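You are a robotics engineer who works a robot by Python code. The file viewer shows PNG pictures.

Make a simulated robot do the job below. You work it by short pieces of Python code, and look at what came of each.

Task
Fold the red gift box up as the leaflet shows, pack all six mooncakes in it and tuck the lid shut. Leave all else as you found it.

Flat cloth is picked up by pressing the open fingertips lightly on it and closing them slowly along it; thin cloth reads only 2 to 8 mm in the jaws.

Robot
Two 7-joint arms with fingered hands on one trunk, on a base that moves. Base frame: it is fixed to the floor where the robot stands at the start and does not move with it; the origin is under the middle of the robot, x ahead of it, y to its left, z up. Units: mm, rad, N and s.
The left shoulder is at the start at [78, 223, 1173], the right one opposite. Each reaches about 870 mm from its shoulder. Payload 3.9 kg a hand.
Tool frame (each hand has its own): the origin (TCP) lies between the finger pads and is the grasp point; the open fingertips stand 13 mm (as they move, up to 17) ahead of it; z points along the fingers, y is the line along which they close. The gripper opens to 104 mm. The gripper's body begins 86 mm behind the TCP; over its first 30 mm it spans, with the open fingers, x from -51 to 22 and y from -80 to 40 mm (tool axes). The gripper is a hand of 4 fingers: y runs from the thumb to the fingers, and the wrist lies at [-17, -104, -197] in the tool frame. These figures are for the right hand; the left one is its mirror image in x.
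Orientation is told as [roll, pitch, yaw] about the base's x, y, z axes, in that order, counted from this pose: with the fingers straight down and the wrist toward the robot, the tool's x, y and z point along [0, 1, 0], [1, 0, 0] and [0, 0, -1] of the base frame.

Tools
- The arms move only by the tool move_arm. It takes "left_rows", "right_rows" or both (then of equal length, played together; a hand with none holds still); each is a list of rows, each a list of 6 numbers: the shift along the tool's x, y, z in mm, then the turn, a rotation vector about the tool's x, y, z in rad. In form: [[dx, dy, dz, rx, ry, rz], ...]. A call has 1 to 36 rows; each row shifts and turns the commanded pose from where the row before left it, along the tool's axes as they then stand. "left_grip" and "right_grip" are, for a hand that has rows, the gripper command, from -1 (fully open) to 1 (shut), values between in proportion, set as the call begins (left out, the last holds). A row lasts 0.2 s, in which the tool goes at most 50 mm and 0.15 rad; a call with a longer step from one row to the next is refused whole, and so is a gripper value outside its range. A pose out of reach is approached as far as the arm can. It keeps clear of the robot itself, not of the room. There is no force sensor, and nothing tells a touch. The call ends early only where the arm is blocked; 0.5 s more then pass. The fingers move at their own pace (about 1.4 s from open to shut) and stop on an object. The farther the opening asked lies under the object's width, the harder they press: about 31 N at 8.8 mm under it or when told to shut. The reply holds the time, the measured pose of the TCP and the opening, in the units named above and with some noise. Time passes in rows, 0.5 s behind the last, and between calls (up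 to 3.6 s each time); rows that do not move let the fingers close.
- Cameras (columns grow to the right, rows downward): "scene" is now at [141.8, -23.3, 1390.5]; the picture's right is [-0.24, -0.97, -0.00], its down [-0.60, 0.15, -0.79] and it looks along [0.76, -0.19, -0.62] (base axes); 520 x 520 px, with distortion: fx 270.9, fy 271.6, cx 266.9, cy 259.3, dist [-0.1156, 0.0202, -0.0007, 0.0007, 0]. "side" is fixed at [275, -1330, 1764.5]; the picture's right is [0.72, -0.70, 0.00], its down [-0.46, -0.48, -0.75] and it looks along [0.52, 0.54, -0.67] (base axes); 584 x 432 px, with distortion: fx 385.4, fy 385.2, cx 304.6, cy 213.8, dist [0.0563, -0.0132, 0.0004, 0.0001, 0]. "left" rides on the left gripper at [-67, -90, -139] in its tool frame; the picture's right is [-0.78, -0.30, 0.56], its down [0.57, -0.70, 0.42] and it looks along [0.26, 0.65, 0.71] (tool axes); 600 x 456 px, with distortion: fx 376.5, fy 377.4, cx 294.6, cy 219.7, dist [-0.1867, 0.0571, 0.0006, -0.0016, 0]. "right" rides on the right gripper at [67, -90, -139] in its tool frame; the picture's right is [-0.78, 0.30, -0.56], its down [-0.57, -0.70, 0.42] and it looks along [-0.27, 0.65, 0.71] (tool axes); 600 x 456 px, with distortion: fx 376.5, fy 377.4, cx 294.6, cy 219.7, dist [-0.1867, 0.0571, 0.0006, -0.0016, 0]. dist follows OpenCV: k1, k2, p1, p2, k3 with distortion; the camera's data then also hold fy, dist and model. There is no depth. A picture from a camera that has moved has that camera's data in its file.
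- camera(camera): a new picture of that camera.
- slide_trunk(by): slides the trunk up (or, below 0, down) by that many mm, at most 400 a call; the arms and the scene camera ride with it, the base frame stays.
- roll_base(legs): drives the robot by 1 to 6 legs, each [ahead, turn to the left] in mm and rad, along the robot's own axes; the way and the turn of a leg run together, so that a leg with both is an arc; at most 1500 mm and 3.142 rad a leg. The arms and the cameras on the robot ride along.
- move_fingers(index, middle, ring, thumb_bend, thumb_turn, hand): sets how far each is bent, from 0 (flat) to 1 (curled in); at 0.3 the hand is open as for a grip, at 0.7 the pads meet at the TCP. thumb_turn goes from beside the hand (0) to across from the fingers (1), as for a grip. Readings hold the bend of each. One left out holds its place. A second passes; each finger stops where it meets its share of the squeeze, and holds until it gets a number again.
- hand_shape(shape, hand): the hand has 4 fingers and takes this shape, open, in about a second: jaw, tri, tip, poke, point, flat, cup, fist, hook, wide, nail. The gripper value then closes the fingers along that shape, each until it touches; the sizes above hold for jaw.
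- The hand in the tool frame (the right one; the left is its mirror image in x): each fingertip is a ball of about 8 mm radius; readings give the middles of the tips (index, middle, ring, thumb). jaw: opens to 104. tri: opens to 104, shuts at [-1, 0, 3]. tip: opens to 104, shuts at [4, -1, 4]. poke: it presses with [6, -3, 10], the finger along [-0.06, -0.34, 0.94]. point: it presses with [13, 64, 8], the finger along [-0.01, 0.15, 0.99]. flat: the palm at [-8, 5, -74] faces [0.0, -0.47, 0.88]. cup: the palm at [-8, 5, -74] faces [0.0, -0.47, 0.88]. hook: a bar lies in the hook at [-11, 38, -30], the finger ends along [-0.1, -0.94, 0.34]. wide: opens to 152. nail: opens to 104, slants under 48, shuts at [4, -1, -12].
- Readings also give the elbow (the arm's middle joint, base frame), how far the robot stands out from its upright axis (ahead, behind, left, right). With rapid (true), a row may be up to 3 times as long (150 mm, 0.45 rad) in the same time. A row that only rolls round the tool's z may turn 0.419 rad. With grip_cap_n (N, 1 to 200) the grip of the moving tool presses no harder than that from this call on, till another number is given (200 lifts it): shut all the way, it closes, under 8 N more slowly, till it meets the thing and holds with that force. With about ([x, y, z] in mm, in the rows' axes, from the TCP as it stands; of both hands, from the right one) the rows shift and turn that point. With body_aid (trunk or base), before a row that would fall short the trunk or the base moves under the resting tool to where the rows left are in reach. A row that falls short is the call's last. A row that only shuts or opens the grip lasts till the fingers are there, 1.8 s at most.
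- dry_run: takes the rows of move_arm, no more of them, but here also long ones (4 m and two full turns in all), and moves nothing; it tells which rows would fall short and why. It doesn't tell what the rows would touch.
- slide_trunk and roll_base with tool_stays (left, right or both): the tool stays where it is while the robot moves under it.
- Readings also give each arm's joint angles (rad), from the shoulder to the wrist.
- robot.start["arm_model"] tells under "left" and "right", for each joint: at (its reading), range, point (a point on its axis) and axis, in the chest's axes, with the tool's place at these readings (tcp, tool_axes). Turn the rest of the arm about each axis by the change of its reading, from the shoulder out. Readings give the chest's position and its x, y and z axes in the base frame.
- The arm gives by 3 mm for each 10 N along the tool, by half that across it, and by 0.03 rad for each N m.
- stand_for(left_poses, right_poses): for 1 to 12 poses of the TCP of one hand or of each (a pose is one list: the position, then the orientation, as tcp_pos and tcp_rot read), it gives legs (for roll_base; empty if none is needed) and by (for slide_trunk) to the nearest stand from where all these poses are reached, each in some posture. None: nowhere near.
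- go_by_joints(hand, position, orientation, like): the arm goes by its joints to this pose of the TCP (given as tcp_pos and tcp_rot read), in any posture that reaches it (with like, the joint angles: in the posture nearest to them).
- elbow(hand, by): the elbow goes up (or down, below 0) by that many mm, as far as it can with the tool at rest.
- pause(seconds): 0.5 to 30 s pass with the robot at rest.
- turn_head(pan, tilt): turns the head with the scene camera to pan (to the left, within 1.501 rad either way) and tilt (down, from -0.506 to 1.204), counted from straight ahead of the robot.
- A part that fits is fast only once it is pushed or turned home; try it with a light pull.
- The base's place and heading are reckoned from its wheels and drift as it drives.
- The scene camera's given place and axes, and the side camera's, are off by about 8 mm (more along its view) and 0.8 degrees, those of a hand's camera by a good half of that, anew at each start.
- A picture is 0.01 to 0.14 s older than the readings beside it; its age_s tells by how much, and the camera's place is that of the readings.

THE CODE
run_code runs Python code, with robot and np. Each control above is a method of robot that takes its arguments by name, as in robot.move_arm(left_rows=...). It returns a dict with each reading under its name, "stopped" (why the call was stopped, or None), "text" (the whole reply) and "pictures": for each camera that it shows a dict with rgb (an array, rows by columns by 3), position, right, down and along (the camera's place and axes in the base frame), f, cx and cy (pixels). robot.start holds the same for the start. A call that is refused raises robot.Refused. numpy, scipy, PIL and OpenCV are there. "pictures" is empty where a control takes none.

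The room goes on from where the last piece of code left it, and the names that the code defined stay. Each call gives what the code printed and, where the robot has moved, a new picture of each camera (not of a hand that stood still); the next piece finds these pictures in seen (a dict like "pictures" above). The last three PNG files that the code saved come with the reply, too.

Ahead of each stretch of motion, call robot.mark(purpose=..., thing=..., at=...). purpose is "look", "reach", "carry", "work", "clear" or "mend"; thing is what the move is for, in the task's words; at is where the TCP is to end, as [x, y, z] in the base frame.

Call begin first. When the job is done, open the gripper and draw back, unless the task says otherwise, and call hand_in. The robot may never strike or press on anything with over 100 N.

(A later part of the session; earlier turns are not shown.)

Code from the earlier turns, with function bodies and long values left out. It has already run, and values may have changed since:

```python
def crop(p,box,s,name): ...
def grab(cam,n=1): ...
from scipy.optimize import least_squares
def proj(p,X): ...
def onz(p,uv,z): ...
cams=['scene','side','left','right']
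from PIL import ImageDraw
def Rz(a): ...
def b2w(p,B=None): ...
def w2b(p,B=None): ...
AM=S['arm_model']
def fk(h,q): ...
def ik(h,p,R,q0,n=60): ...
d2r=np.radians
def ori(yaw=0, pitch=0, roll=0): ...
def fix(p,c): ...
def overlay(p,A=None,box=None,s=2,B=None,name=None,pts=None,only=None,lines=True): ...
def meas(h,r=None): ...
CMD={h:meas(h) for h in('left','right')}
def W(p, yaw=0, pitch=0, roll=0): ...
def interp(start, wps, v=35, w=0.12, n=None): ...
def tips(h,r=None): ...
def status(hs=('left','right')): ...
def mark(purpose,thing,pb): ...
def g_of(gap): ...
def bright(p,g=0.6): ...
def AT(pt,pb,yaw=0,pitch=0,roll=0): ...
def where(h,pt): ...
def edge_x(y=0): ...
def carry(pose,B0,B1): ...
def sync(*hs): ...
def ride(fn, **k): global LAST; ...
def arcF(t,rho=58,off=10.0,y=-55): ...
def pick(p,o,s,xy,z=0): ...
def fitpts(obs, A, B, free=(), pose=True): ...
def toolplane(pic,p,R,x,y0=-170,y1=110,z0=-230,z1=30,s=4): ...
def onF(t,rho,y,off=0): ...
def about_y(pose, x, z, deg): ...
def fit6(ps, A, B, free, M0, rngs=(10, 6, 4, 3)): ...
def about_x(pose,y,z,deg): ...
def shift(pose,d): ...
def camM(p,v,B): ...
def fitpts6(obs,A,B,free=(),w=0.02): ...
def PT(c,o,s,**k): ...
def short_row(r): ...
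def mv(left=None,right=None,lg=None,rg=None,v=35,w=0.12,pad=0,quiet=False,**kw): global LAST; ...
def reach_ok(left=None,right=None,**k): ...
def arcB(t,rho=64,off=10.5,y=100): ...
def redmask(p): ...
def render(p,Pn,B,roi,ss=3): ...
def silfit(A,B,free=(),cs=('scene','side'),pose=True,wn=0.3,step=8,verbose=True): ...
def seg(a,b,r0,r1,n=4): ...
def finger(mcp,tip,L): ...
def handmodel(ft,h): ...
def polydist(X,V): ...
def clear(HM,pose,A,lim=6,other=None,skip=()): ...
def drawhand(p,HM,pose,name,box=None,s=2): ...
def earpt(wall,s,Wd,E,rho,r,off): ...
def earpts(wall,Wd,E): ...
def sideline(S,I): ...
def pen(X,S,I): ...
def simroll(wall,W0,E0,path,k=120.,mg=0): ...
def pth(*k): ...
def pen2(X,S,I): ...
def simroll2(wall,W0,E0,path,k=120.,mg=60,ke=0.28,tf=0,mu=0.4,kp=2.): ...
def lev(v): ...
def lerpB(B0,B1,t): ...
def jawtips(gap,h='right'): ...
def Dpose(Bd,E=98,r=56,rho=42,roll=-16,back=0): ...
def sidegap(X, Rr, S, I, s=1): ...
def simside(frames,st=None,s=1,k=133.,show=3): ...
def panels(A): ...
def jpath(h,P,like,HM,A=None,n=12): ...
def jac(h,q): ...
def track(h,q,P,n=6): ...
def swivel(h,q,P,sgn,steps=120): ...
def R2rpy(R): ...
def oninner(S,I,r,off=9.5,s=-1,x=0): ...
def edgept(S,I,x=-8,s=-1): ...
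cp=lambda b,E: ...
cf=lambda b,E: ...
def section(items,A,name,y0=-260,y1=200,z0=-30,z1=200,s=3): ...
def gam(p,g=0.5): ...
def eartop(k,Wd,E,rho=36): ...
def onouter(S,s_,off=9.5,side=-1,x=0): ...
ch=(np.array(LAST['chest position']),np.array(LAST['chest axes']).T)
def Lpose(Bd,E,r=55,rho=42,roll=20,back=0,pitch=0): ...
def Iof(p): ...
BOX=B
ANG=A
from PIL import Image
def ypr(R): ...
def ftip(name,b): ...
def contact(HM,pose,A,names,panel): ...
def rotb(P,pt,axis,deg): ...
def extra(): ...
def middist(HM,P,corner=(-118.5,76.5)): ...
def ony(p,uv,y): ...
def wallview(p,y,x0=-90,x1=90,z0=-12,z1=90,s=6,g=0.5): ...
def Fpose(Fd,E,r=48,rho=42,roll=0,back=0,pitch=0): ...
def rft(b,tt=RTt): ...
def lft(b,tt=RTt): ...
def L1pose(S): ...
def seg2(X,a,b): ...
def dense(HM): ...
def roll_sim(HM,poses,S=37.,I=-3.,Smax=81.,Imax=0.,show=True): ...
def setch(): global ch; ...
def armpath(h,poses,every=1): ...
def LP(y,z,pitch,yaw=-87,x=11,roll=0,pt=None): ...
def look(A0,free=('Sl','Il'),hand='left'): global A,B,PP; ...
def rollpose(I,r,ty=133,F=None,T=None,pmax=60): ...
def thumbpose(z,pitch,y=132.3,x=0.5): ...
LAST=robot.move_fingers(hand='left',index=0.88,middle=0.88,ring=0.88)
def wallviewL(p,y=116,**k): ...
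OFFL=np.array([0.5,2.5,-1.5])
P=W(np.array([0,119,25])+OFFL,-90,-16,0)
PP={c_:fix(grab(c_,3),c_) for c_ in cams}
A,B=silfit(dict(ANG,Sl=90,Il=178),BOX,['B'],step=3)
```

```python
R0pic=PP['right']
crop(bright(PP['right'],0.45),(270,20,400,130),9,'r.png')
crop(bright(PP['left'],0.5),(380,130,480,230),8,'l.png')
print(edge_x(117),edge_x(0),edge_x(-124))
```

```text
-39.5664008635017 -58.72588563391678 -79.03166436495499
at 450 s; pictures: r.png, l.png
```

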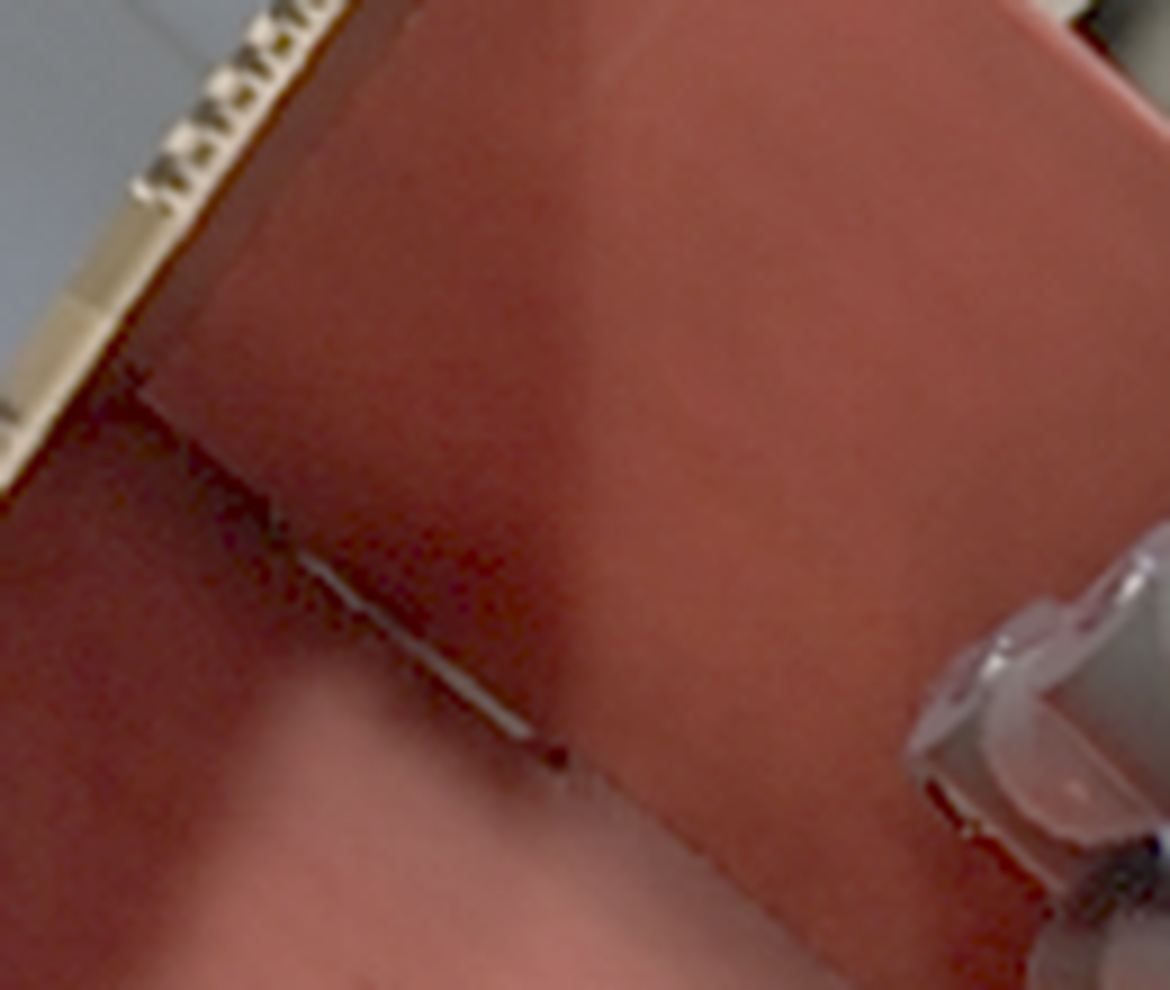

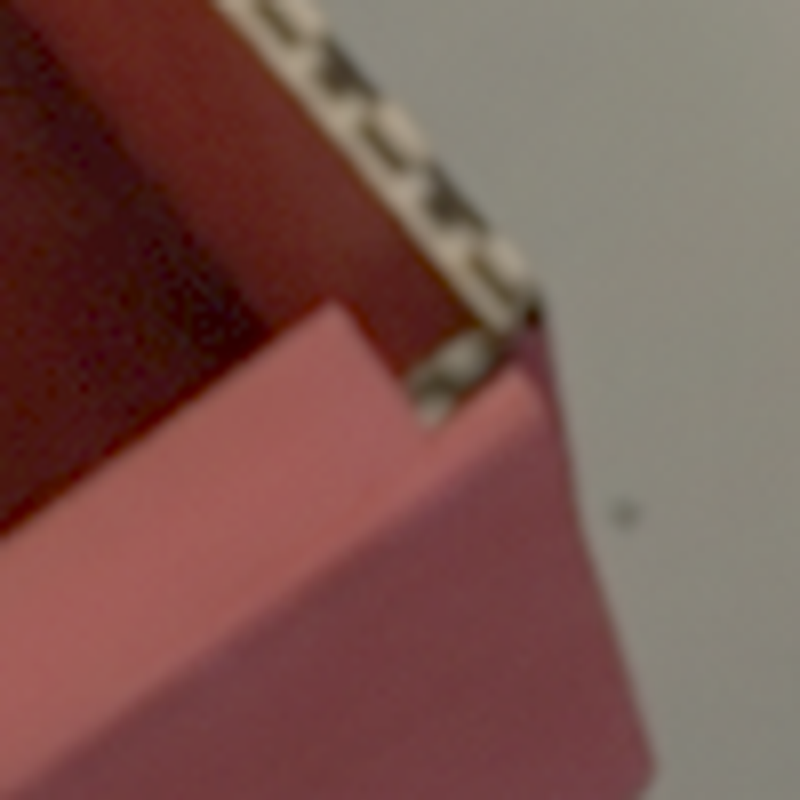

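```python
BOX.update(B); ANG.update(Sl=90,Il=180,EBl=89,EFl=89)
crop(bright(PP['scene'],0.7),(400,150,520,290),7,'s.png')
p=PP['scene']
for uv in [(441,183),(437,232),(445,252),(497,264),(490,189)]: print(uv,onz(p,uv,862+85.).round(),onz(p,uv,862.).round())
def Wd(p,yaw,pitch=0,roll=0): return np.array(p,float),ori(yaw,pitch,roll)
CK={'green':(1131,-1054),'purple':(1097,-1147),'yellow':(1022,-1151),'pink':(1043,-1033),'white':(1002,-966),'orange':(1097,-959)}
def chest_at(x,y,hd,z): return (np.array([x,y,z],float),Rz(d2r(hd)))
def solve(h,P,chs,q0s):
    best=[]
    for q0 in q0s:
        q,e1,e2,pts=ik(h,chs[1].T@(P[0]-chs[0]),chs[1].T@P[1],q0)
        if e1<2 and e2<0.02: best.append((q,chs[0]+pts@chs[1].T))
    return best
print(AM['right']['range']); setch(); print((ch[0]+fk('right',np.array(LAST['right_joint angles']))[2]@ch[1].T).round(),LAST['right_joint angles'])
```

```text
(441, 183) [[1014. -633.  947.]] [[1172. -702.  862.]]
(437, 232) [[ 746. -571.  947.]] [[ 856. -629.  862.]]
(445, 252) [[ 672. -579.  947.]] [[ 768. -638.  862.]]
(497, 264) [[ 664. -714.  947.]] [[ 760. -798.  862.]]
(490, 189) [[1037. -811.  947.]] [[1199. -912.  862.]]
[[-1.15192, 2.96706], [-0.40143, 2.56563], [-2.56563, 2.56563], [0.03491, 2.51327], [-2.86234, 2.86234], [-2.00713, 2.00713], [-3.00197, 3.00197]]
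[[ 108. -403. 1221.]
 [ 134. -468. 1222.]
 [ 180. -513. 1165.]
 [ 312. -599. 1034.]
 [ 398. -527. 1042.]
 [ 585. -379. 1071.]
 [ 578. -347. 1027.]] [0.443, 0.728, -0.454, 1.806, 1.374, -1.405, -0.883]
at 450 s; pictures: s.png
```

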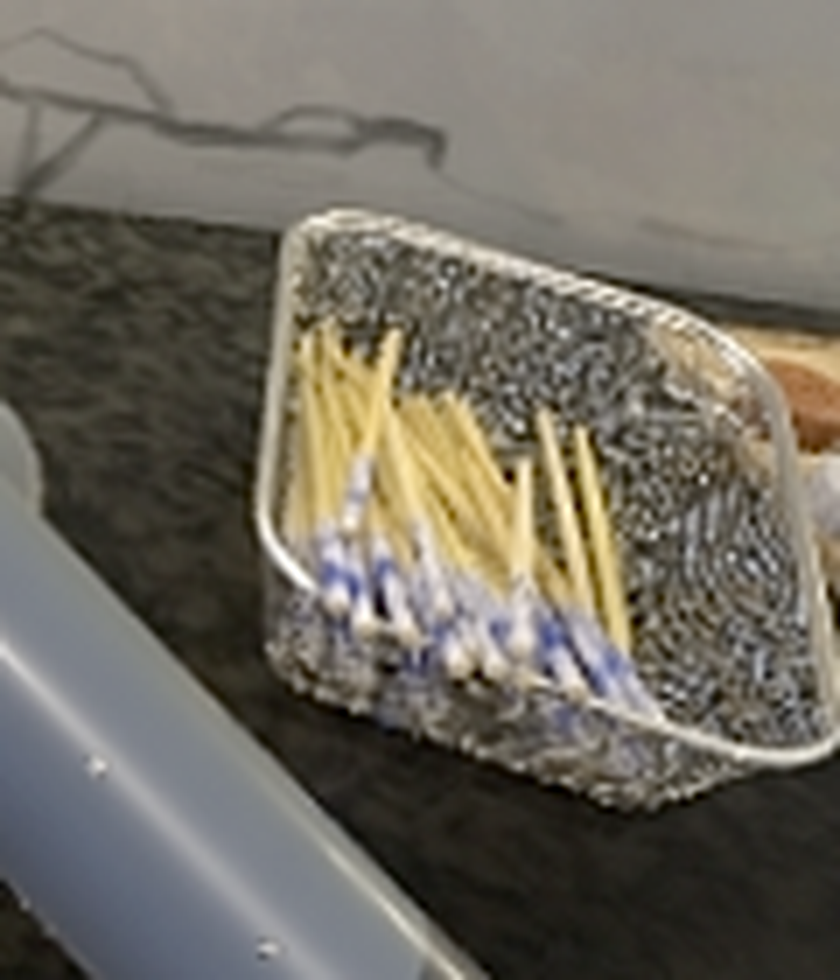

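```python
LEAF=np.array([[869,-969,1123],[719,-984,862],[764,-1400,862],[914,-1385,1123.]])
def armclear(pts,P):
    # distance of forearm / wrist / camera from the leaflet and basket
    seg_=np.r_[np.linspace(pts[1],pts[3],8),np.linspace(pts[3],pts[5],12)]; rad=np.r_[np.full(8,58),np.linspace(52,42,12)]
    ex=np.array([P[0]+P[1]@v for v in ([-17,-104,-197],[70,-98,-147],[-10,-45,-110],[-10,40,-60])]); X=np.r_[seg_,ex]; rad=np.r_[rad,55,28,40,35]
    dl=(polydist(X,LEAF)-rad).min()
    inb=(X[:,0]>690)&(X[:,1]<-545)&(X[:,1]>-860); db=(X[inb,2]-rad[inb]-952).min() if inb.any() else 999
    return dl,db
Q0=[[0.4,1.2,-0.5,1.0,0,-0.5,0],[0.5,1.5,-1.3,1.0,1.0,-1,0],[1.2,1.2,-1.5,1,1,-1,1],[0.2,1.4,-1.5,1,-1,1,0],[0.3,1.4,-1.5,0.9,0,-1,-1.5],[0.3,1.4,-1.5,0.9,1.5,-1,1.5]]
def bestsol(P,chs):
    s=solve('right',P,chs,Q0)
    if not s: return None
    return max(((min(armclear(pts,P)),q,pts) for q,pts in s),key=lambda t:t[0])
for hd,dist,ys,z in ((80,300,-960,1320),(96,285,-960,1320),(80,300,-920,1380),(65,310,-930,1330)):
    # base centre from shoulder y
    so=Rz(d2r(hd))@[78,-223,0]; yb=ys-so[1]; xb=485+(-213.2-yb)*np.tan(d2r(6.2))-dist/np.cos(d2r(6.2)); chs=chest_at(xb,yb,hd,z)
    print('hd',hd,'base',round(xb),round(yb),'shoulder',(chs[0]+so).round())
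    for n,c_ in CK.items():
        out=[]
        for yaw in (0,-30,-60,-90):
            r=bestsol(Wd((*c_,880),yaw,5,0),chs); out.append('%d:%s'%(yaw,'--' if r is None else '%.0f'%r[0]))
        print('   ',n,out)
    print('    box',[bestsol(Wd((*c_,882),yaw,0,0),chs) is not None for c_ in ((612,-329),(698,-451)) for yaw in (35,80,125)])
```

```text
hd 80 base 269 -998 shoulder [ 502. -960. 1320.]
    green ['0:16', '-30:23', '-60:29', '-90:--']
    purple ['0:-8', '-30:4', '-60:23', '-90:12']
    yellow ['0:-36', '-30:-33', '-60:-9', '-90:20']
    pink ['0:-26', '-30:-14', '-60:10', '-90:32']
    white ['0:-34', '-30:-11', '-60:26', '-90:38']
    orange ['0:12', '-30:20', '-60:38', '-90:38']
    box [True, True, True, True, True, True]
hd 96 base 290 -1061 shoulder [ 504. -960. 1320.]
    green ['0:19', '-30:29', '-60:38', '-90:--']
    purple ['0:-6', '-30:7', '-60:28', '-90:21']
    yellow ['0:-35', '-30:-35', '-60:-8', '-90:23']
    pink ['0:-23', '-30:-11', '-60:19', '-90:46']
    white ['0:-34', '-30:1', '-60:38', '-90:38']
    orange ['0:15', '-30:33', '-60:38', '-90:38']
    box [True, True, True, True, True, True]
hd 80 base 264 -958 shoulder [ 497. -920. 1380.]
    green ['0:3', '-30:13', '-60:6', '-90:--']
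    purple ['0:-20', '-30:-9', '-60:14', '-90:--']
    yellow ['0:-38', '-30:-32', '-60:-12', '-90:16']
    pink ['0:-26', '-30:-12', '-60:12', '-90:35']
    white ['0:-34', '-30:-3', '-60:38', '-90:38']
    orange ['0:11', '-30:26', '-60:38', '-90:--']
    box [True, True, True, True, True, True]
hd 65 base 248 -906 shoulder [ 484. -930. 1330.]
    green ['0:4', '-30:7', '-60:0', '-90:--']
    purple ['0:-20', '-30:-13', '-60:3', '-90:--']
    yellow ['0:-33', '-30:-35', '-60:-20', '-90:4']
    pink ['0:-32', '-30:-21', '-60:-1', '-90:13']
    white ['0:-32', '-30:-15', '-60:31', '-90:38']
    orange ['0:1', '-30:9', '-60:33', '-90:--']
    box [True, True, True, True, True, True]
at 450 s; pictures: none, as the robot has not moved
```

```python
def movebox(P,B0,B1,f=1.0):
    th=(B1['th']-B0['th'])*f; c=B0['c']+(B1['c']-B0['c'])*f
    return c+Rz(th)@(P[0]-B0['c']),Rz(th)@P[1]
g0=W((0.7,115.5,30.5),-90,-16,0)
Bm=dict(c=np.array([592,-275,862.]),th=d2r(21)); BT=dict(c=np.array([657,-398,862.]),th=d2r(35))
wl=[movebox(g0,BOX,Bm),movebox(g0,BOX,BT)]
c=CMD['right']; wr=[shift(c,(0,0,55)),W((-20,-60,112),84,4,0),Wd((520,-470,1005),72,5),Wd((510,-640,1010),50,5)]
HJr=handmodel(jawtips(60),'right')
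for P in interp(c,wr,30,0.12): print(w2b(P[0]).round(),clear(HJr,P,ANG,lim=8))
assert reach_ok(left=[g0]+wl,right=wr)
mark('clear','red gift box: floor',w2b(wr[-1][0]))
mv(left=[g0],right=[shift(c,(0,0,10))],v=6,quiet=True)
mv(right=wr,v=38,quiet=True)
mark('carry','red gift box',w2b(wl[-1][0]))
mv(left=wl,v=22,w=0.08); status(['right'])
PP={c_:fix(grab(c_,2),c_) for c_ in cams}
A,B=silfit(ANG,BT,['B'],step=8); A,B=silfit(A,B,['B'],step=3)
overlay(PP['scene'],A,(250,130,500,330),4,B,'s.png')
```

```text
[ -8. -47.  33.] 
[ -8. -47.  61.] 
[-14. -53.  86.] 
[-20. -60. 112.] 
[-30. -84. 116.] 
[ -39. -107.  121.] 
[ -49. -131.  125.] 
[ -59. -154.  130.] 
[ -69. -178.  134.] 
[ -78. -201.  139.] 
[ -88. -225.  143.] 
[ -97. -251.  144.] 
[-106. -278.  145.] 
[-116. -305.  145.] 
[-125. -332.  146.] 
[-134. -359.  147.] 
[-143. -385.  148.] 
left tcp [ 25.9 -86.9  34. ] err [ 0.1 -4.   3.5] [-0.7 -0.3 -0.1] gap 6.4 tips [[18.4, -88.3, 35.0], [36.5, -83.1, 31.8], [56.9, -83.5, 34.2], [17.4, -68.2, 37.9]] elbow [-161.  243.  313.]
right tcp [-146.1 -385.7  149.8] err [-2.7 -0.2  1.8] [-0.   0.1 -0.4] gap 59.2 tips [[-120.5, -356.1, 148.7], [-108.6, -373.6, 150.3], [-95.6, -392.0, 152.7], [-177.8, -406.3, 143.2]] elbow [-541. -349.  198.]
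{'F': 88.0, 'B': 88.5, 'L': 0.0, 'EBl': 89.0, 'EBr': 89.0, 'EFl': 89.0, 'EFr': 89.0, 'TR': 0.0, 'Sl': 90.0, 'Il': 180.0, 'Sr': 90.0, 'Ir': 180.0} ([652.8, -402.2, 862.0], 34.92) cost 1695
{'F': 88.0, 'B': 88.5, 'L': 0.0, 'EBl': 89.0, 'EBr': 89.0, 'EFl': 89.0, 'EFr': 89.0, 'TR': 0.0, 'Sl': 90.0, 'Il': 180.0, 'Sr': 90.0, 'Ir': 180.0} ([652.8, -402.2, 862.0], 34.92) cost 1695
at 457 s; pictures: scene, right, left, side, s.png
```

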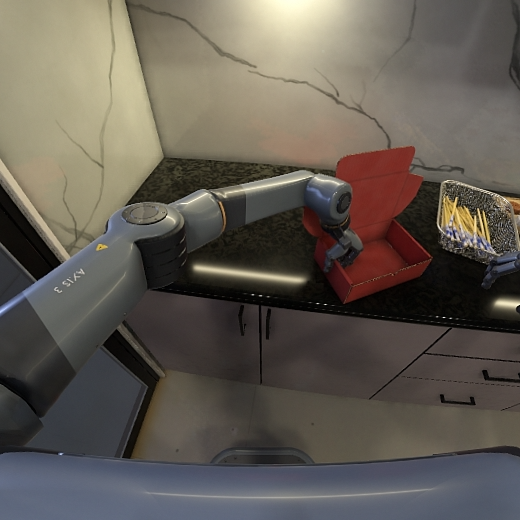

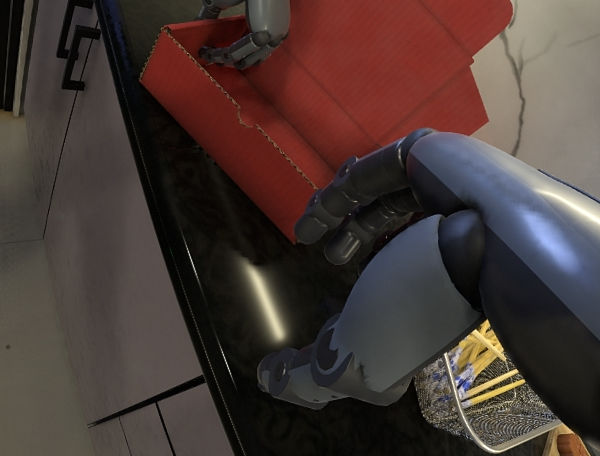

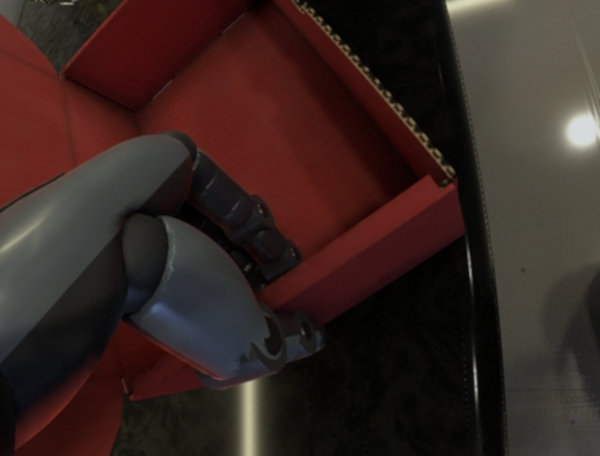

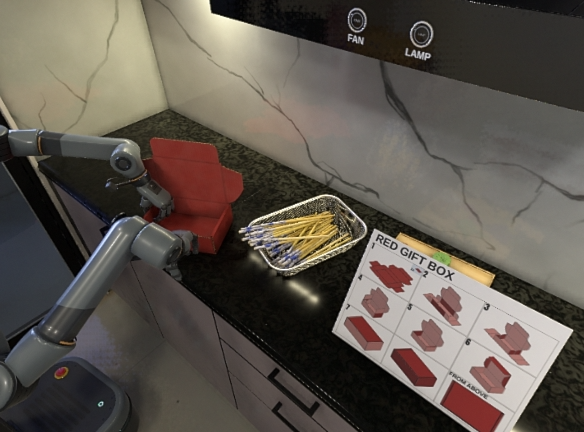

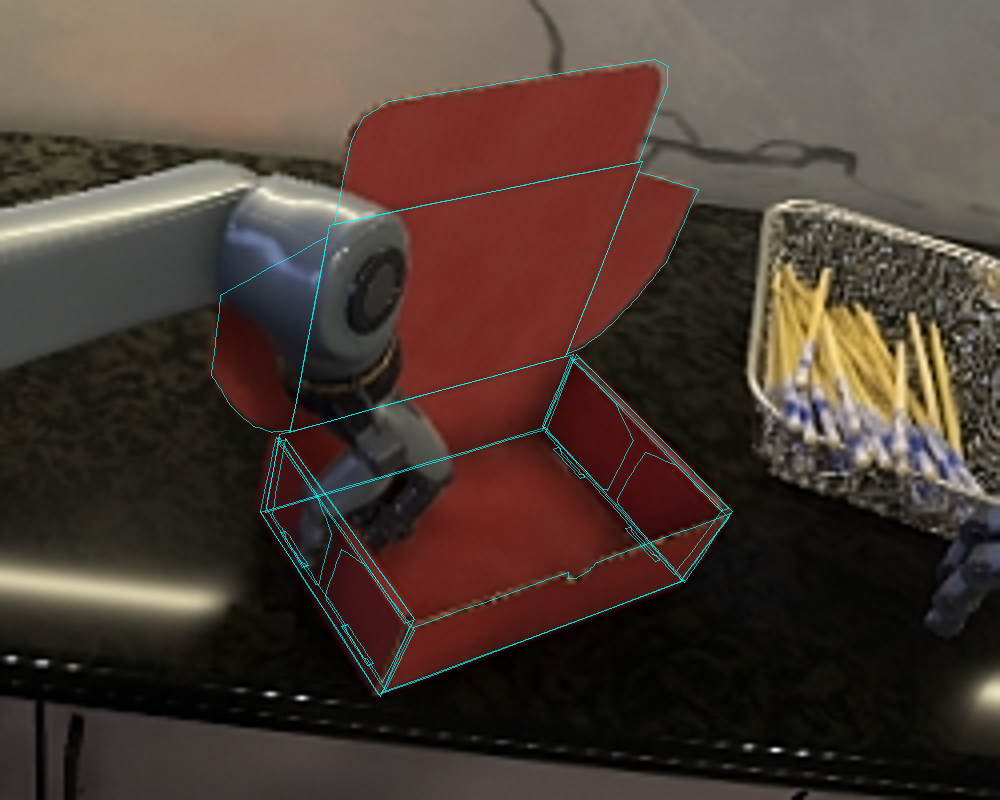

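```python
BOX.update(B); status(['left'])
mark('work','red gift box: left inner wall, tabs home',w2b(CMD['left'][0]))
c=CMD['left']
mv(left=[shift(c,(0,0,-4))],v=4,quiet=True)
mv(left=[shift(c,(0,-1,-6)),shift(c,(0,-3,-6))],lg=g_of(30),v=4,pad=2); print(LAST['left_fingertips'])
PP={c_:fix(grab(c_,3),c_) for c_ in cams}
crop(bright(PP['left'],0.5),(220,130,480,350),4,'l.png'); crop(bright(PP['right'],0.5),(130,0,330,130),5,'r.png'); crop(bright(PP['scene'],0.7),(305,210,400,310),8,'s.png')
```

```text
left tcp [  5.1 112.7  34. ] err [-1.2 -3.8  3.5] [-0.7 -0.3 -0.1] gap 6.4 tips [[-2.5, 113.9, 35.0], [16.4, 112.9, 31.8], [35.5, 105.8, 34.2], [3.3, 133.2, 37.9]] elbow [-62. 486. 313.]
left tcp [  4.3 110.4  28.3] err [-2.  -3.2  3.8] [-0.2 -0.  -0.1] gap 28.5 tips [[-5.2, 89.8, 19.0], [15.2, 91.2, 17.7], [35.2, 88.7, 21.9], [4.4, 133.7, 32.2]] elbow [-69. 482. 310.]
[[-9.5, 22.3, 3.4], [10.9, 21.3, 5.0], [30.9, 22.5, 0.2], [0.0, -23.5, 2.6]]
at 459 s; pictures: scene, left, side, l.png, r.png, s.png
```

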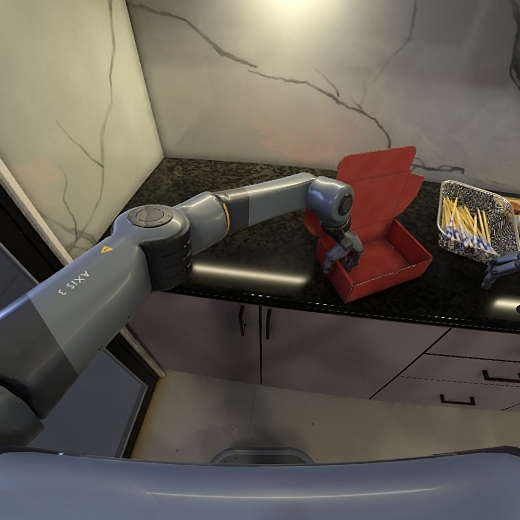

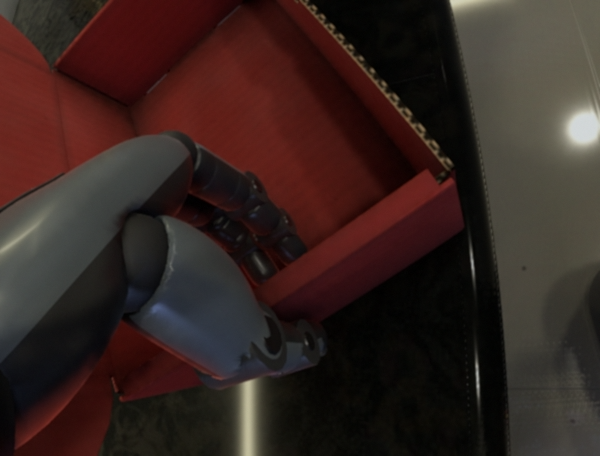

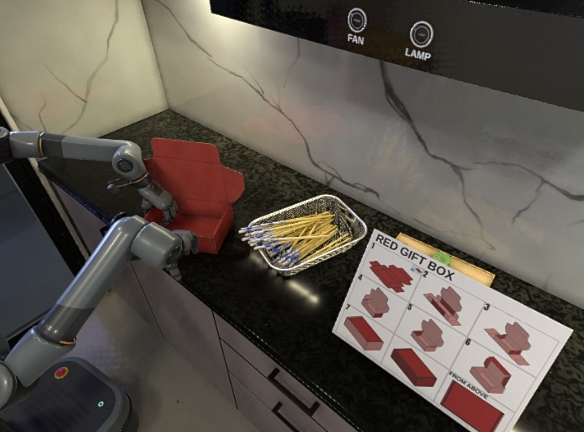

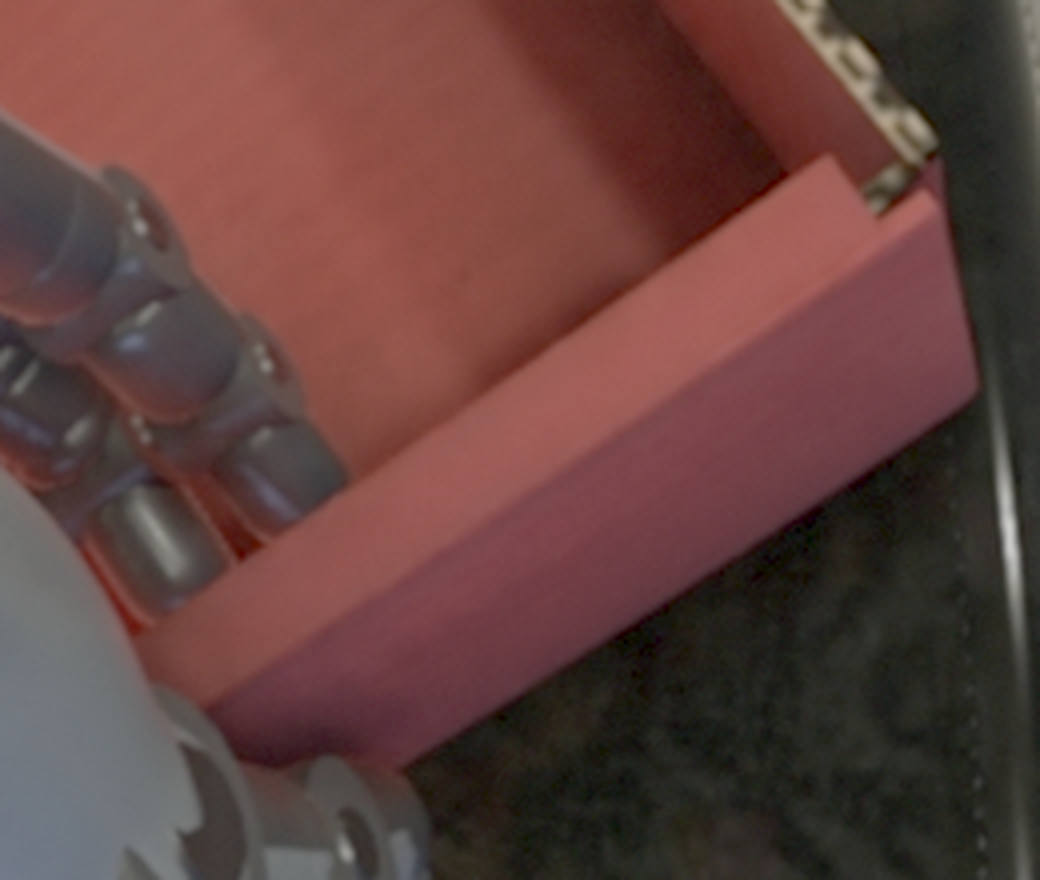

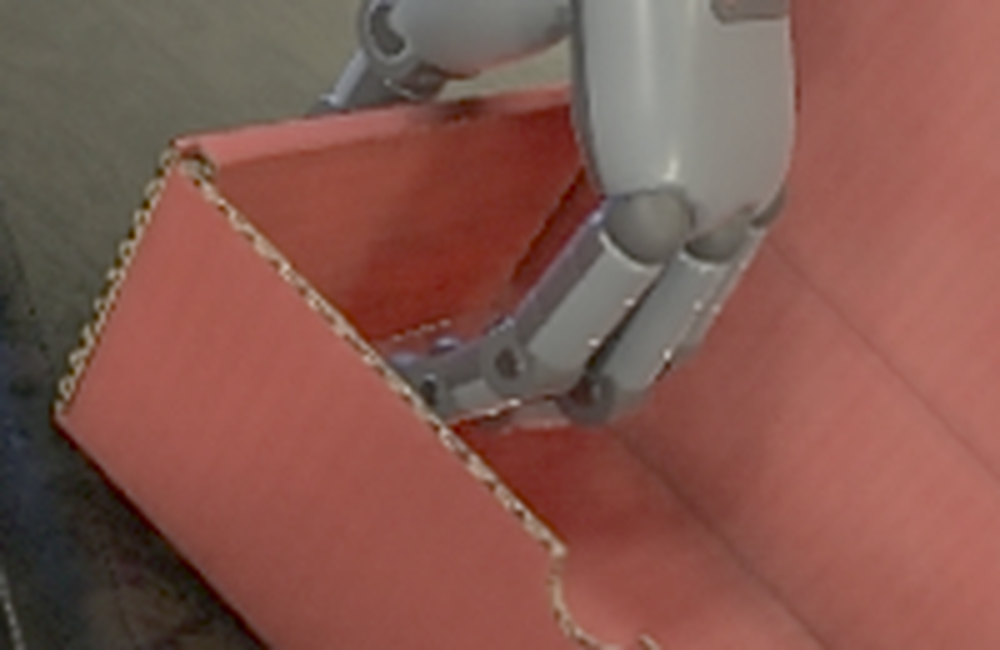

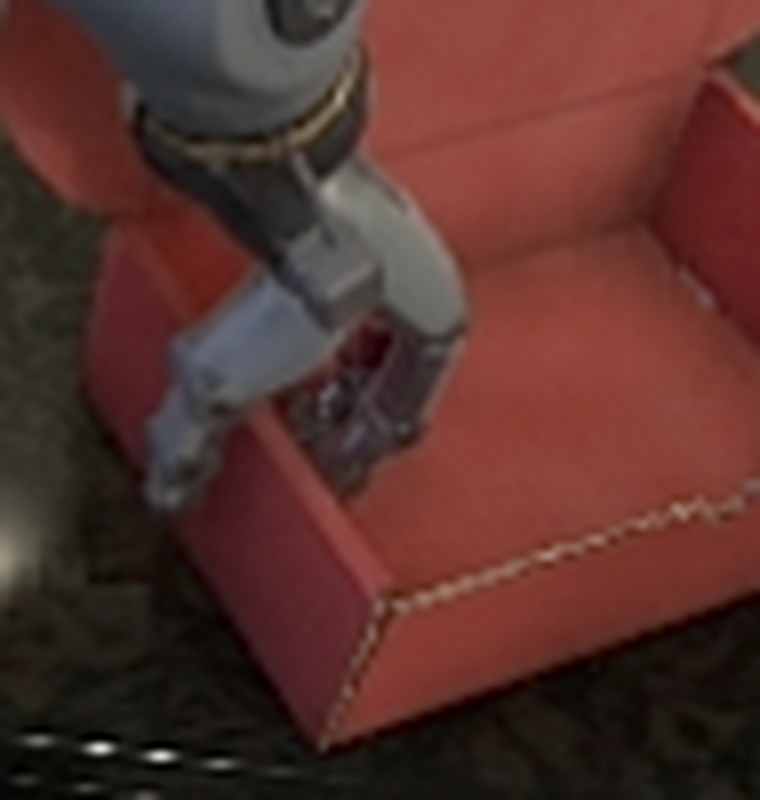

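```python
wallview(PP['left'],-116,s=6,g=0.45).save('l.png'); wallviewL(PP['right'],g=0.45).save('r.png')
crop(bright(PP['left'],0.45),(100,0,280,130),6,'l2.png')
```

```text
at 459 s; pictures: l.png, r.png, l2.png
```

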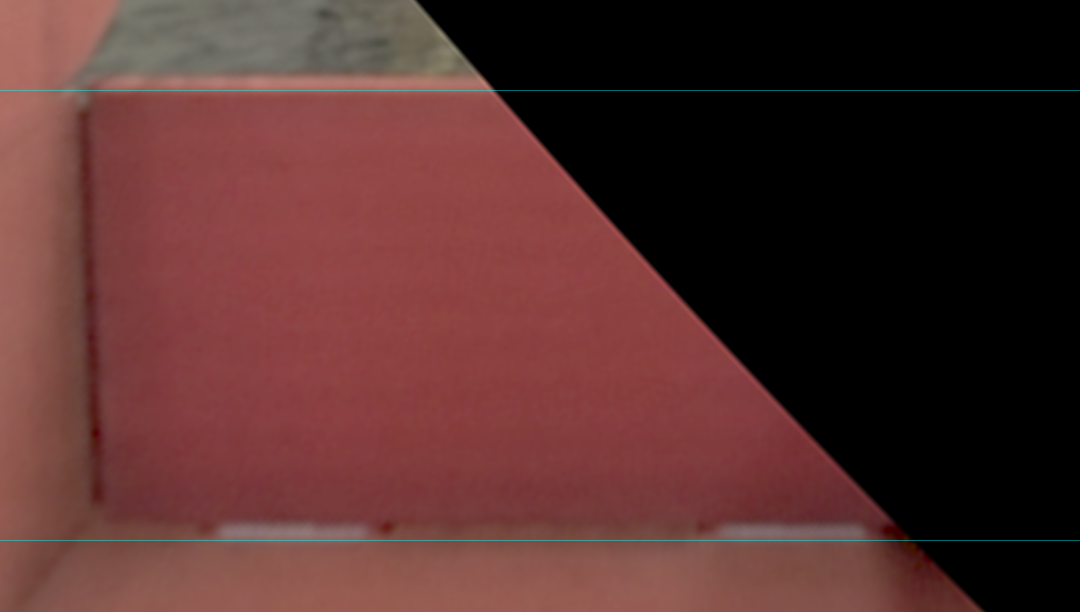

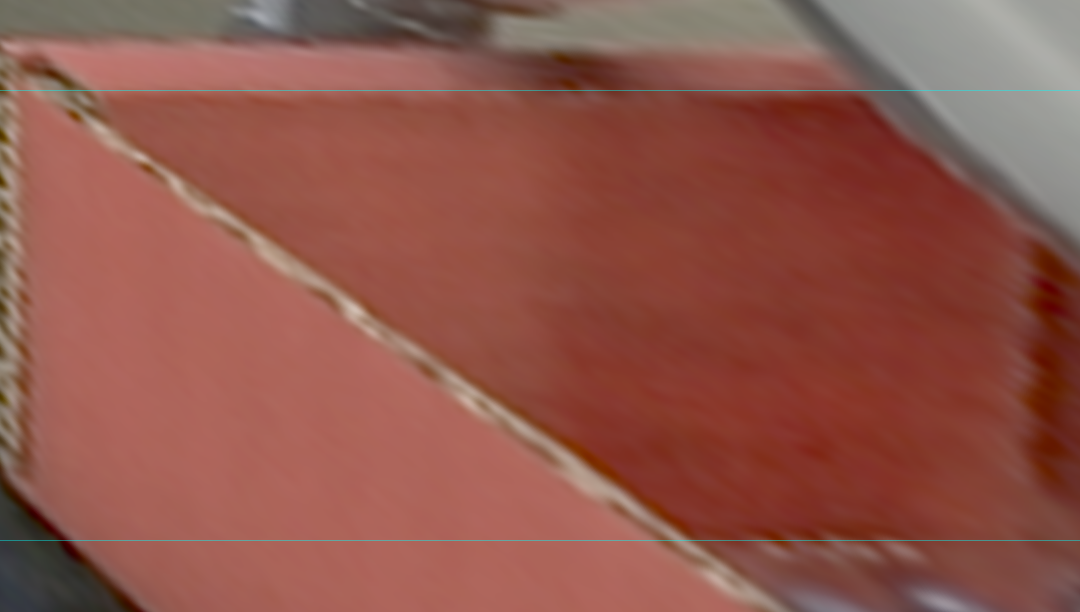

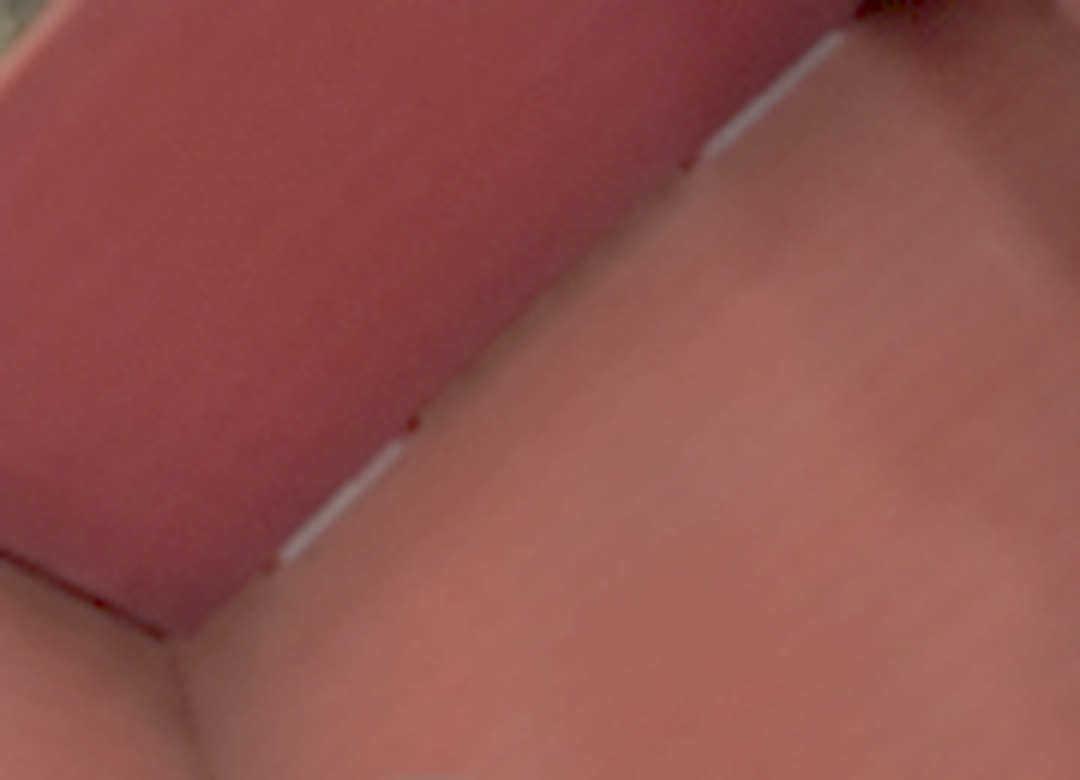

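```python
print([l for l in robot.start['text'].split('\n') if 'stand' in l or 'base' in l.lower()][:6])
p=PP['side']; bx,by,bh=LAST['robot x, y, heading']
im=crop(bright(p,0.5),(0,300,200,432),6,'d.png'); d=ImageDraw.Draw(im)
for hw,col in ((230,'yellow'),(270,'cyan')):
    for z in (40,280):
        X=np.array([[244,hw,z],[244,-hw,z],[-244,-hw,z]],float); X=np.r_[np.linspace(X[0],X[1],12),np.linspace(X[1],X[2],12)]@Rz(bh).T+[bx,by,0]
        d.line([tuple(u) for u in (proj(p,X)+0.5-[0,300])*6],fill=col)
im.save('d.png')
crop(bright(p,0.5),(100,240,400,432),4,'d2.png')
```

```text
['stands out: [566.0, 235.0, 291.0, 576.0]']
at 459 s; pictures: d.png, d2.png
```

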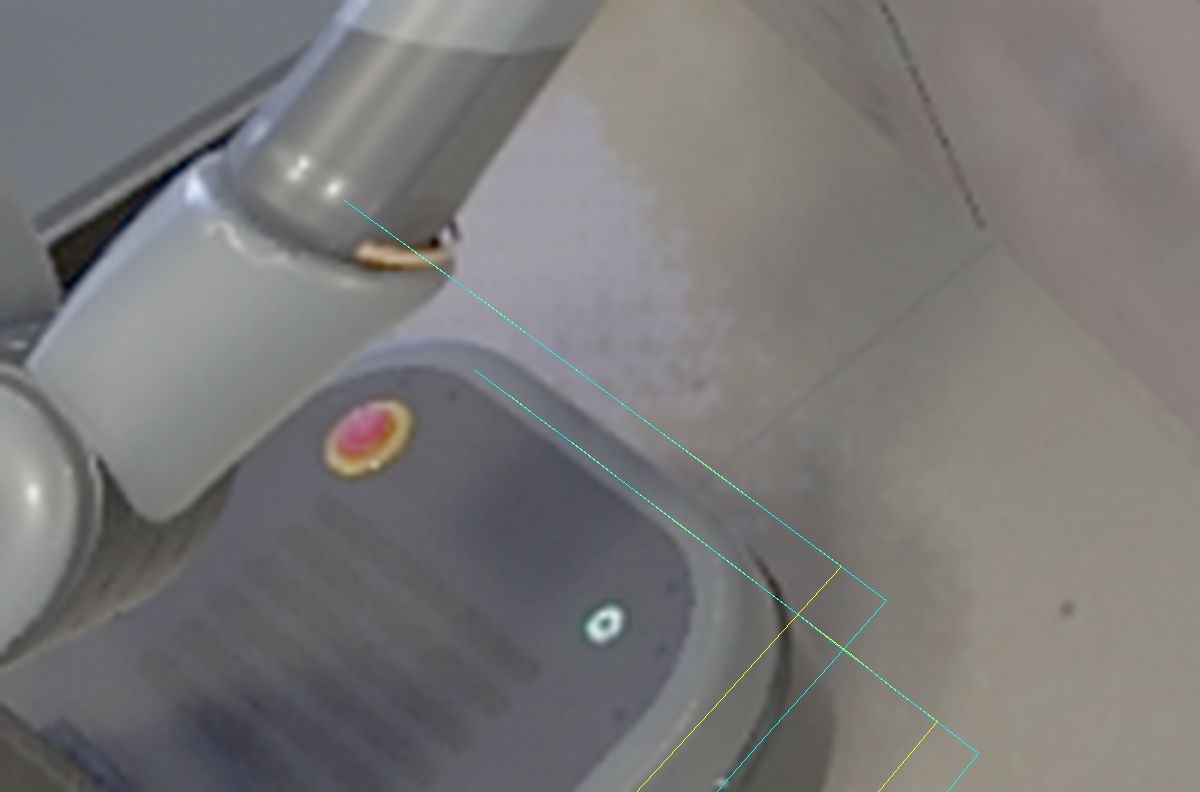

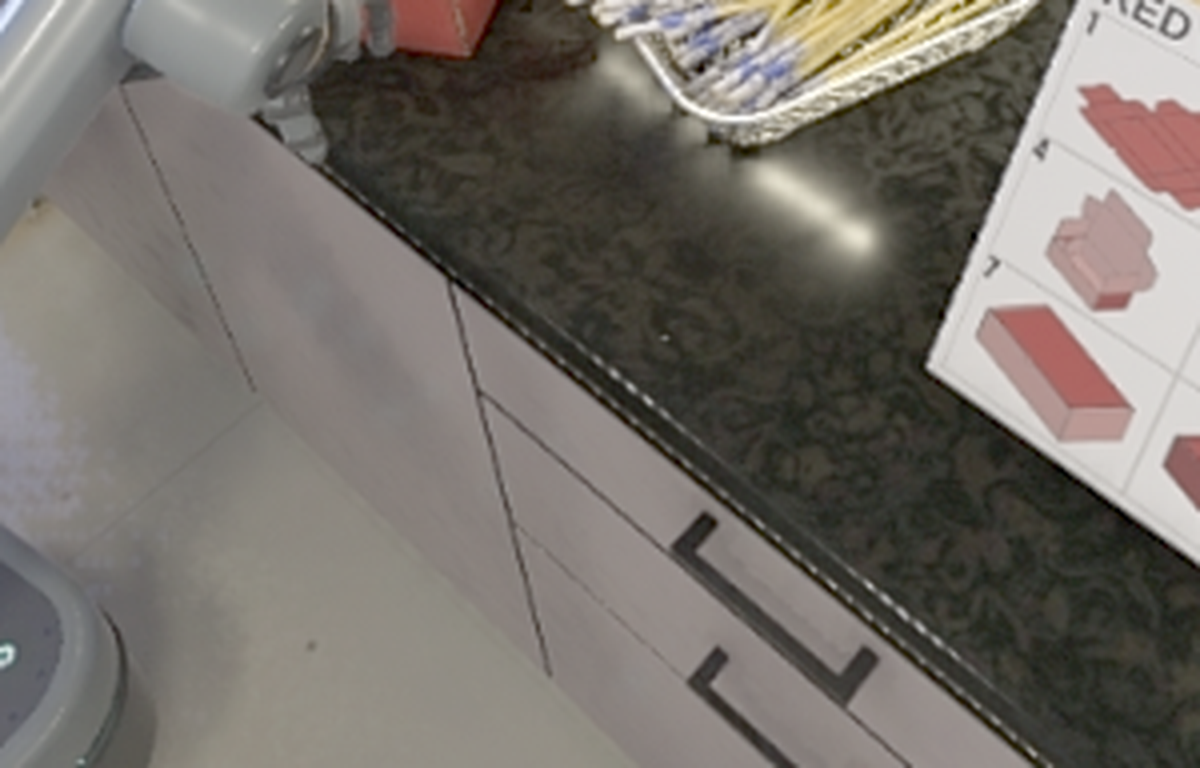

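```python
def legs_path(p0,legs,n=15):
    x,y,h=p0; out=[(x,y,h)]
    for s,t in legs:
        for i in range(n):
            hm=h+t/n/2; x+=s/n*np.cos(hm); y+=s/n*np.sin(hm); h+=t/n; out.append((x,y,h))
    return out
hdF=d2r(92); so=Rz(hdF)@[78,-223,0]; yb=-962-so[1]; xb=485+(-213.2-yb)*np.tan(d2r(6.2))-280/np.cos(d2r(6.2)); print('stand',xb,yb)
p0=LAST['robot x, y, heading']
def f(v):
    e=legs_path(p0,[(v[0],v[1]),(v[2],hdF-p0[2]-v[1])],8)[-1]; return [e[0]-xb,e[1]-yb,(v[0]+150)*0.05]
v=least_squares(f,[-150,2.0,-750]).x; legs=[(v[0],v[1]),(v[2],hdF-p0[2]-v[1])]; print(np.round(legs,3))
HL=handmodel(jawtips(44,'left'),'left'); c=CMD['left']
wl=[shift(c,(0,4,12)),W((4,119,100),-90,-6,0),Wd((470,-250,1005),-35,15),Wd((400,-30,1000),-10,40)]
for P in interp(c,wl,25,0.12)[:10]: print(w2b(P[0]).round(),clear(HL,P,ANG,lim=6))
lp=armpath('left',interp(c,wl,35,0.12),4)
setch(); ptsR=ch[0]+fk('right',np.array(LAST['right_joint angles']))[2]@ch[1].T; ptsL=lp[-1][2]
def armspheres(pts,P,h,gap=60):
    H=handmodel(jawtips(gap,h),h)
    return np.r_[np.linspace(pts[1],pts[3],8),np.linspace(pts[3],pts[5],12),P[0]+H[1]@P[1].T],np.r_[np.full(8,58),np.linspace(52,42,12),H[2]]
def worldclear(X,R_):
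    out={}
    for k in('L','T','Dl','Dr','F','B','Sl','Sr'): out['box']=min(out.get('box',999),(polydist(X,b2w(panels(ANG)[k]))-R_).min())
    out['leaf']=(polydist(X,LEAF)-R_).min()
    out['basket']=(polydist(X,np.array([[725,-570,952],[700,-790,952],[1040,-830,952],[1050,-620,952.]]))-R_).min()
    out['wall']=((347+(X[:,0]-418)*0.155-X[:,1])*0.988-R_).min()
    de=(485+(-213.2-X[:,1])*np.tan(d2r(6.2))-X[:,0])*0.994; out['counter']=(np.hypot(np.maximum(de,0),np.maximum(X[:,2]-862,0))-R_).min()
    return {k:int(v) for k,v in out.items()}
XR,RR=armspheres(ptsR,meas('right'),'right'); XL,RL=armspheres(ptsL,wl[-1],'left')
for x,y,h in legs_path(p0,legs,7):
    T=lambda X:(X-[p0[0],p0[1],0])@Rz(h-p0[2]).T+[x,y,100]
    print(round(x),round(y),round(np.degrees(h)),'R',worldclear(T(XR),RR),'L',min(worldclear(T(XL),RL).items(),key=lambda t:t[1]))
```

```text
stand 294.0121553351767 -1047.7350722721471
[[-150.     2.2]
 [-751.1   -0.8]]
[  6. 118.  36.] thumb/Rl 5, thumb/Sl 6
[  6. 118.  58.] 
[  5. 119.  79.] 
[  4. 119. 100.] 
[ -7. 137. 107.] 
[-18. 156. 114.] 
[-29. 174. 121.] 
[-41. 193. 129.] 
[-52. 211. 136.] 
[-63. 229. 143.] 
0 err 0.000 q [1.42, 0.1, -1.39, 0.7, -1.49, 1.02, 2.74] elbow [ 322.  -36. 1180.] wrist [ 578. -255. 1116.]
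4 err 0.141 q [1.39, 0.53, -1.33, 1.27, -1.41, 0.81, 2.84] elbow [ 301.   84. 1208.] wrist [ 529. -170. 1181.]
8 err 0.359 q [1.39, 1.1, -1.33, 1.81, -1.24, 0.59, 2.84] elbow [ 204.  201. 1263.] wrist [ 434.  -52. 1243.]
12 err 0.407 q [1.04, 1.29, -1.24, 1.81, -1.31, 0.31, 2.84] elbow [ 131.  239. 1219.] wrist [ 411.   55. 1149.]
14 err 0.880 q [-0.7, 1.08, 0.67, 1.81, -0.8, 1.1, 2.84] elbow [-163.  179. 1136.] wrist [ 132.  345. 1196.]
Traceback (most recent call last):
  File "code257", line 22, in worldclear
    for k in('L','T','Dl','Dr','F','B','Sl','Sr'): out['box']=min(out.get('box',999),(polydist(X,b2w(panels(ANG)[k]))-R_).min())
                                                                                                     ~~~~~~^^^^^
  File "code107", line 4, in panels
    if not t: return panels0(A)
                     ~~~~~~~^^^
  File "code13", line 10, in panels
    F=hinge((-79,0),(0,1,0),g('F')); B=hinge((79.5,0),(0,-1,0),g('B'))
  File "code13", line 6, in hinge
    R=Rot.from_rotvec(np.array(ax,float)*d2r(deg)).as_matrix(); p=np.array([p[0],p[1],-0.8]); return T(R,p-R@p)
                                                                                                     ~^^^^^^^^^
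TypeError: <lambda>() takes 1 positional argument but 2 were given
at 459 s; pictures: none, as the robot has not moved
```

```python
def T(R,p):
    M=np.eye(4); M[:3,:3]=R; M[:3,3]=p; return M
print(reach_ok(left=wl))
setch(); q,e1,e2,pts=ik('left',ch[1].T@(wl[-1][0]-ch[0]),ch[1].T@wl[-1][1],[0,0.6,-0.4,1.8,-0.6,0.6,1.0]); ptsL=ch[0]+pts@ch[1].T; print(q.round(2),e1,ptsL.round())
XL,RL=armspheres(ptsL,wl[-1],'left')
for x,y,h in legs_path(p0,legs,7):
    tf=lambda X:(X-[p0[0],p0[1],0])@Rz(h-p0[2]).T+[x,y,100]
    print(round(x),round(y),round(np.degrees(h)),'R',worldclear(tf(XR),RR),'L',min(worldclear(tf(XL),RL).items(),key=lambda t:t[1]))
```

```text
True
[-0.3  1.2 -0.5  2.5 -0.7 -0.5  1.6] 1.0247593068766006e-13 [[  34. -103. 1222.]
 [  11.  -38. 1223.]
 [ -25.   36. 1196.]
 [ -86.  212. 1110.]
 [   7.  164. 1068.]
 [ 200.   22. 1083.]
 [ 253.   13. 1071.]]
3 -272 14 R {'box': 210, 'leaf': 423, 'basket': 215, 'wall': 703, 'counter': 237} L ('wall', -1)
-17 -280 32 R {'box': 123, 'leaf': 470, 'basket': 212, 'wall': 671, 'counter': 232} L ('wall', 32)
-33 -294 50 R {'box': 19, 'leaf': 576, 'basket': 299, 'wall': 607, 'counter': 232} L ('wall', 116)
-44 -313 68 R {'box': 77, 'leaf': 608, 'basket': 355, 'wall': 424, 'counter': 232} L ('wall', 76)
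-48 -334 86 R {'box': 165, 'leaf': 686, 'basket': 375, 'wall': 258, 'counter': 232} L ('wall', 84)
-47 -355 104 R {'box': 191, 'leaf': 792, 'basket': 450, 'wall': 119, 'counter': 249} L ('wall', 142)
-38 -375 122 R {'box': 242, 'leaf': 908, 'basket': 554, 'wall': 27, 'counter': 268} L ('wall', 243)
-24 -391 140 R {'box': 343, 'leaf': 1022, 'basket': 668, 'wall': -8, 'counter': 300} L ('wall', 370)
53 -465 133 R {'box': 202, 'leaf': 873, 'basket': 516, 'wall': 89, 'counter': 255} L ('wall', 410)
122 -548 126 R {'box': 114, 'leaf': 720, 'basket': 370, 'wall': 204, 'counter': 241} L ('wall', 462)
179 -638 119 R {'box': 75, 'leaf': 563, 'basket': 241, 'wall': 334, 'counter': 234} L ('wall', 523)
226 -735 112 R {'box': 67, 'leaf': 404, 'basket': 165, 'wall': 476, 'counter': 232} L ('box', 574)
261 -836 106 R {'box': 37, 'leaf': 248, 'basket': 150, 'wall': 629, 'counter': 232} L ('box', 518)
284 -941 99 R {'box': 47, 'leaf': 111, 'basket': 155, 'wall': 791, 'counter': 232} L ('box', 467)
294 -1048 92 R {'box': 104, 'leaf': 69, 'basket': 141, 'wall': 959, 'counter': 232} L ('counter', 431)
at 459 s; pictures: scene, side
```

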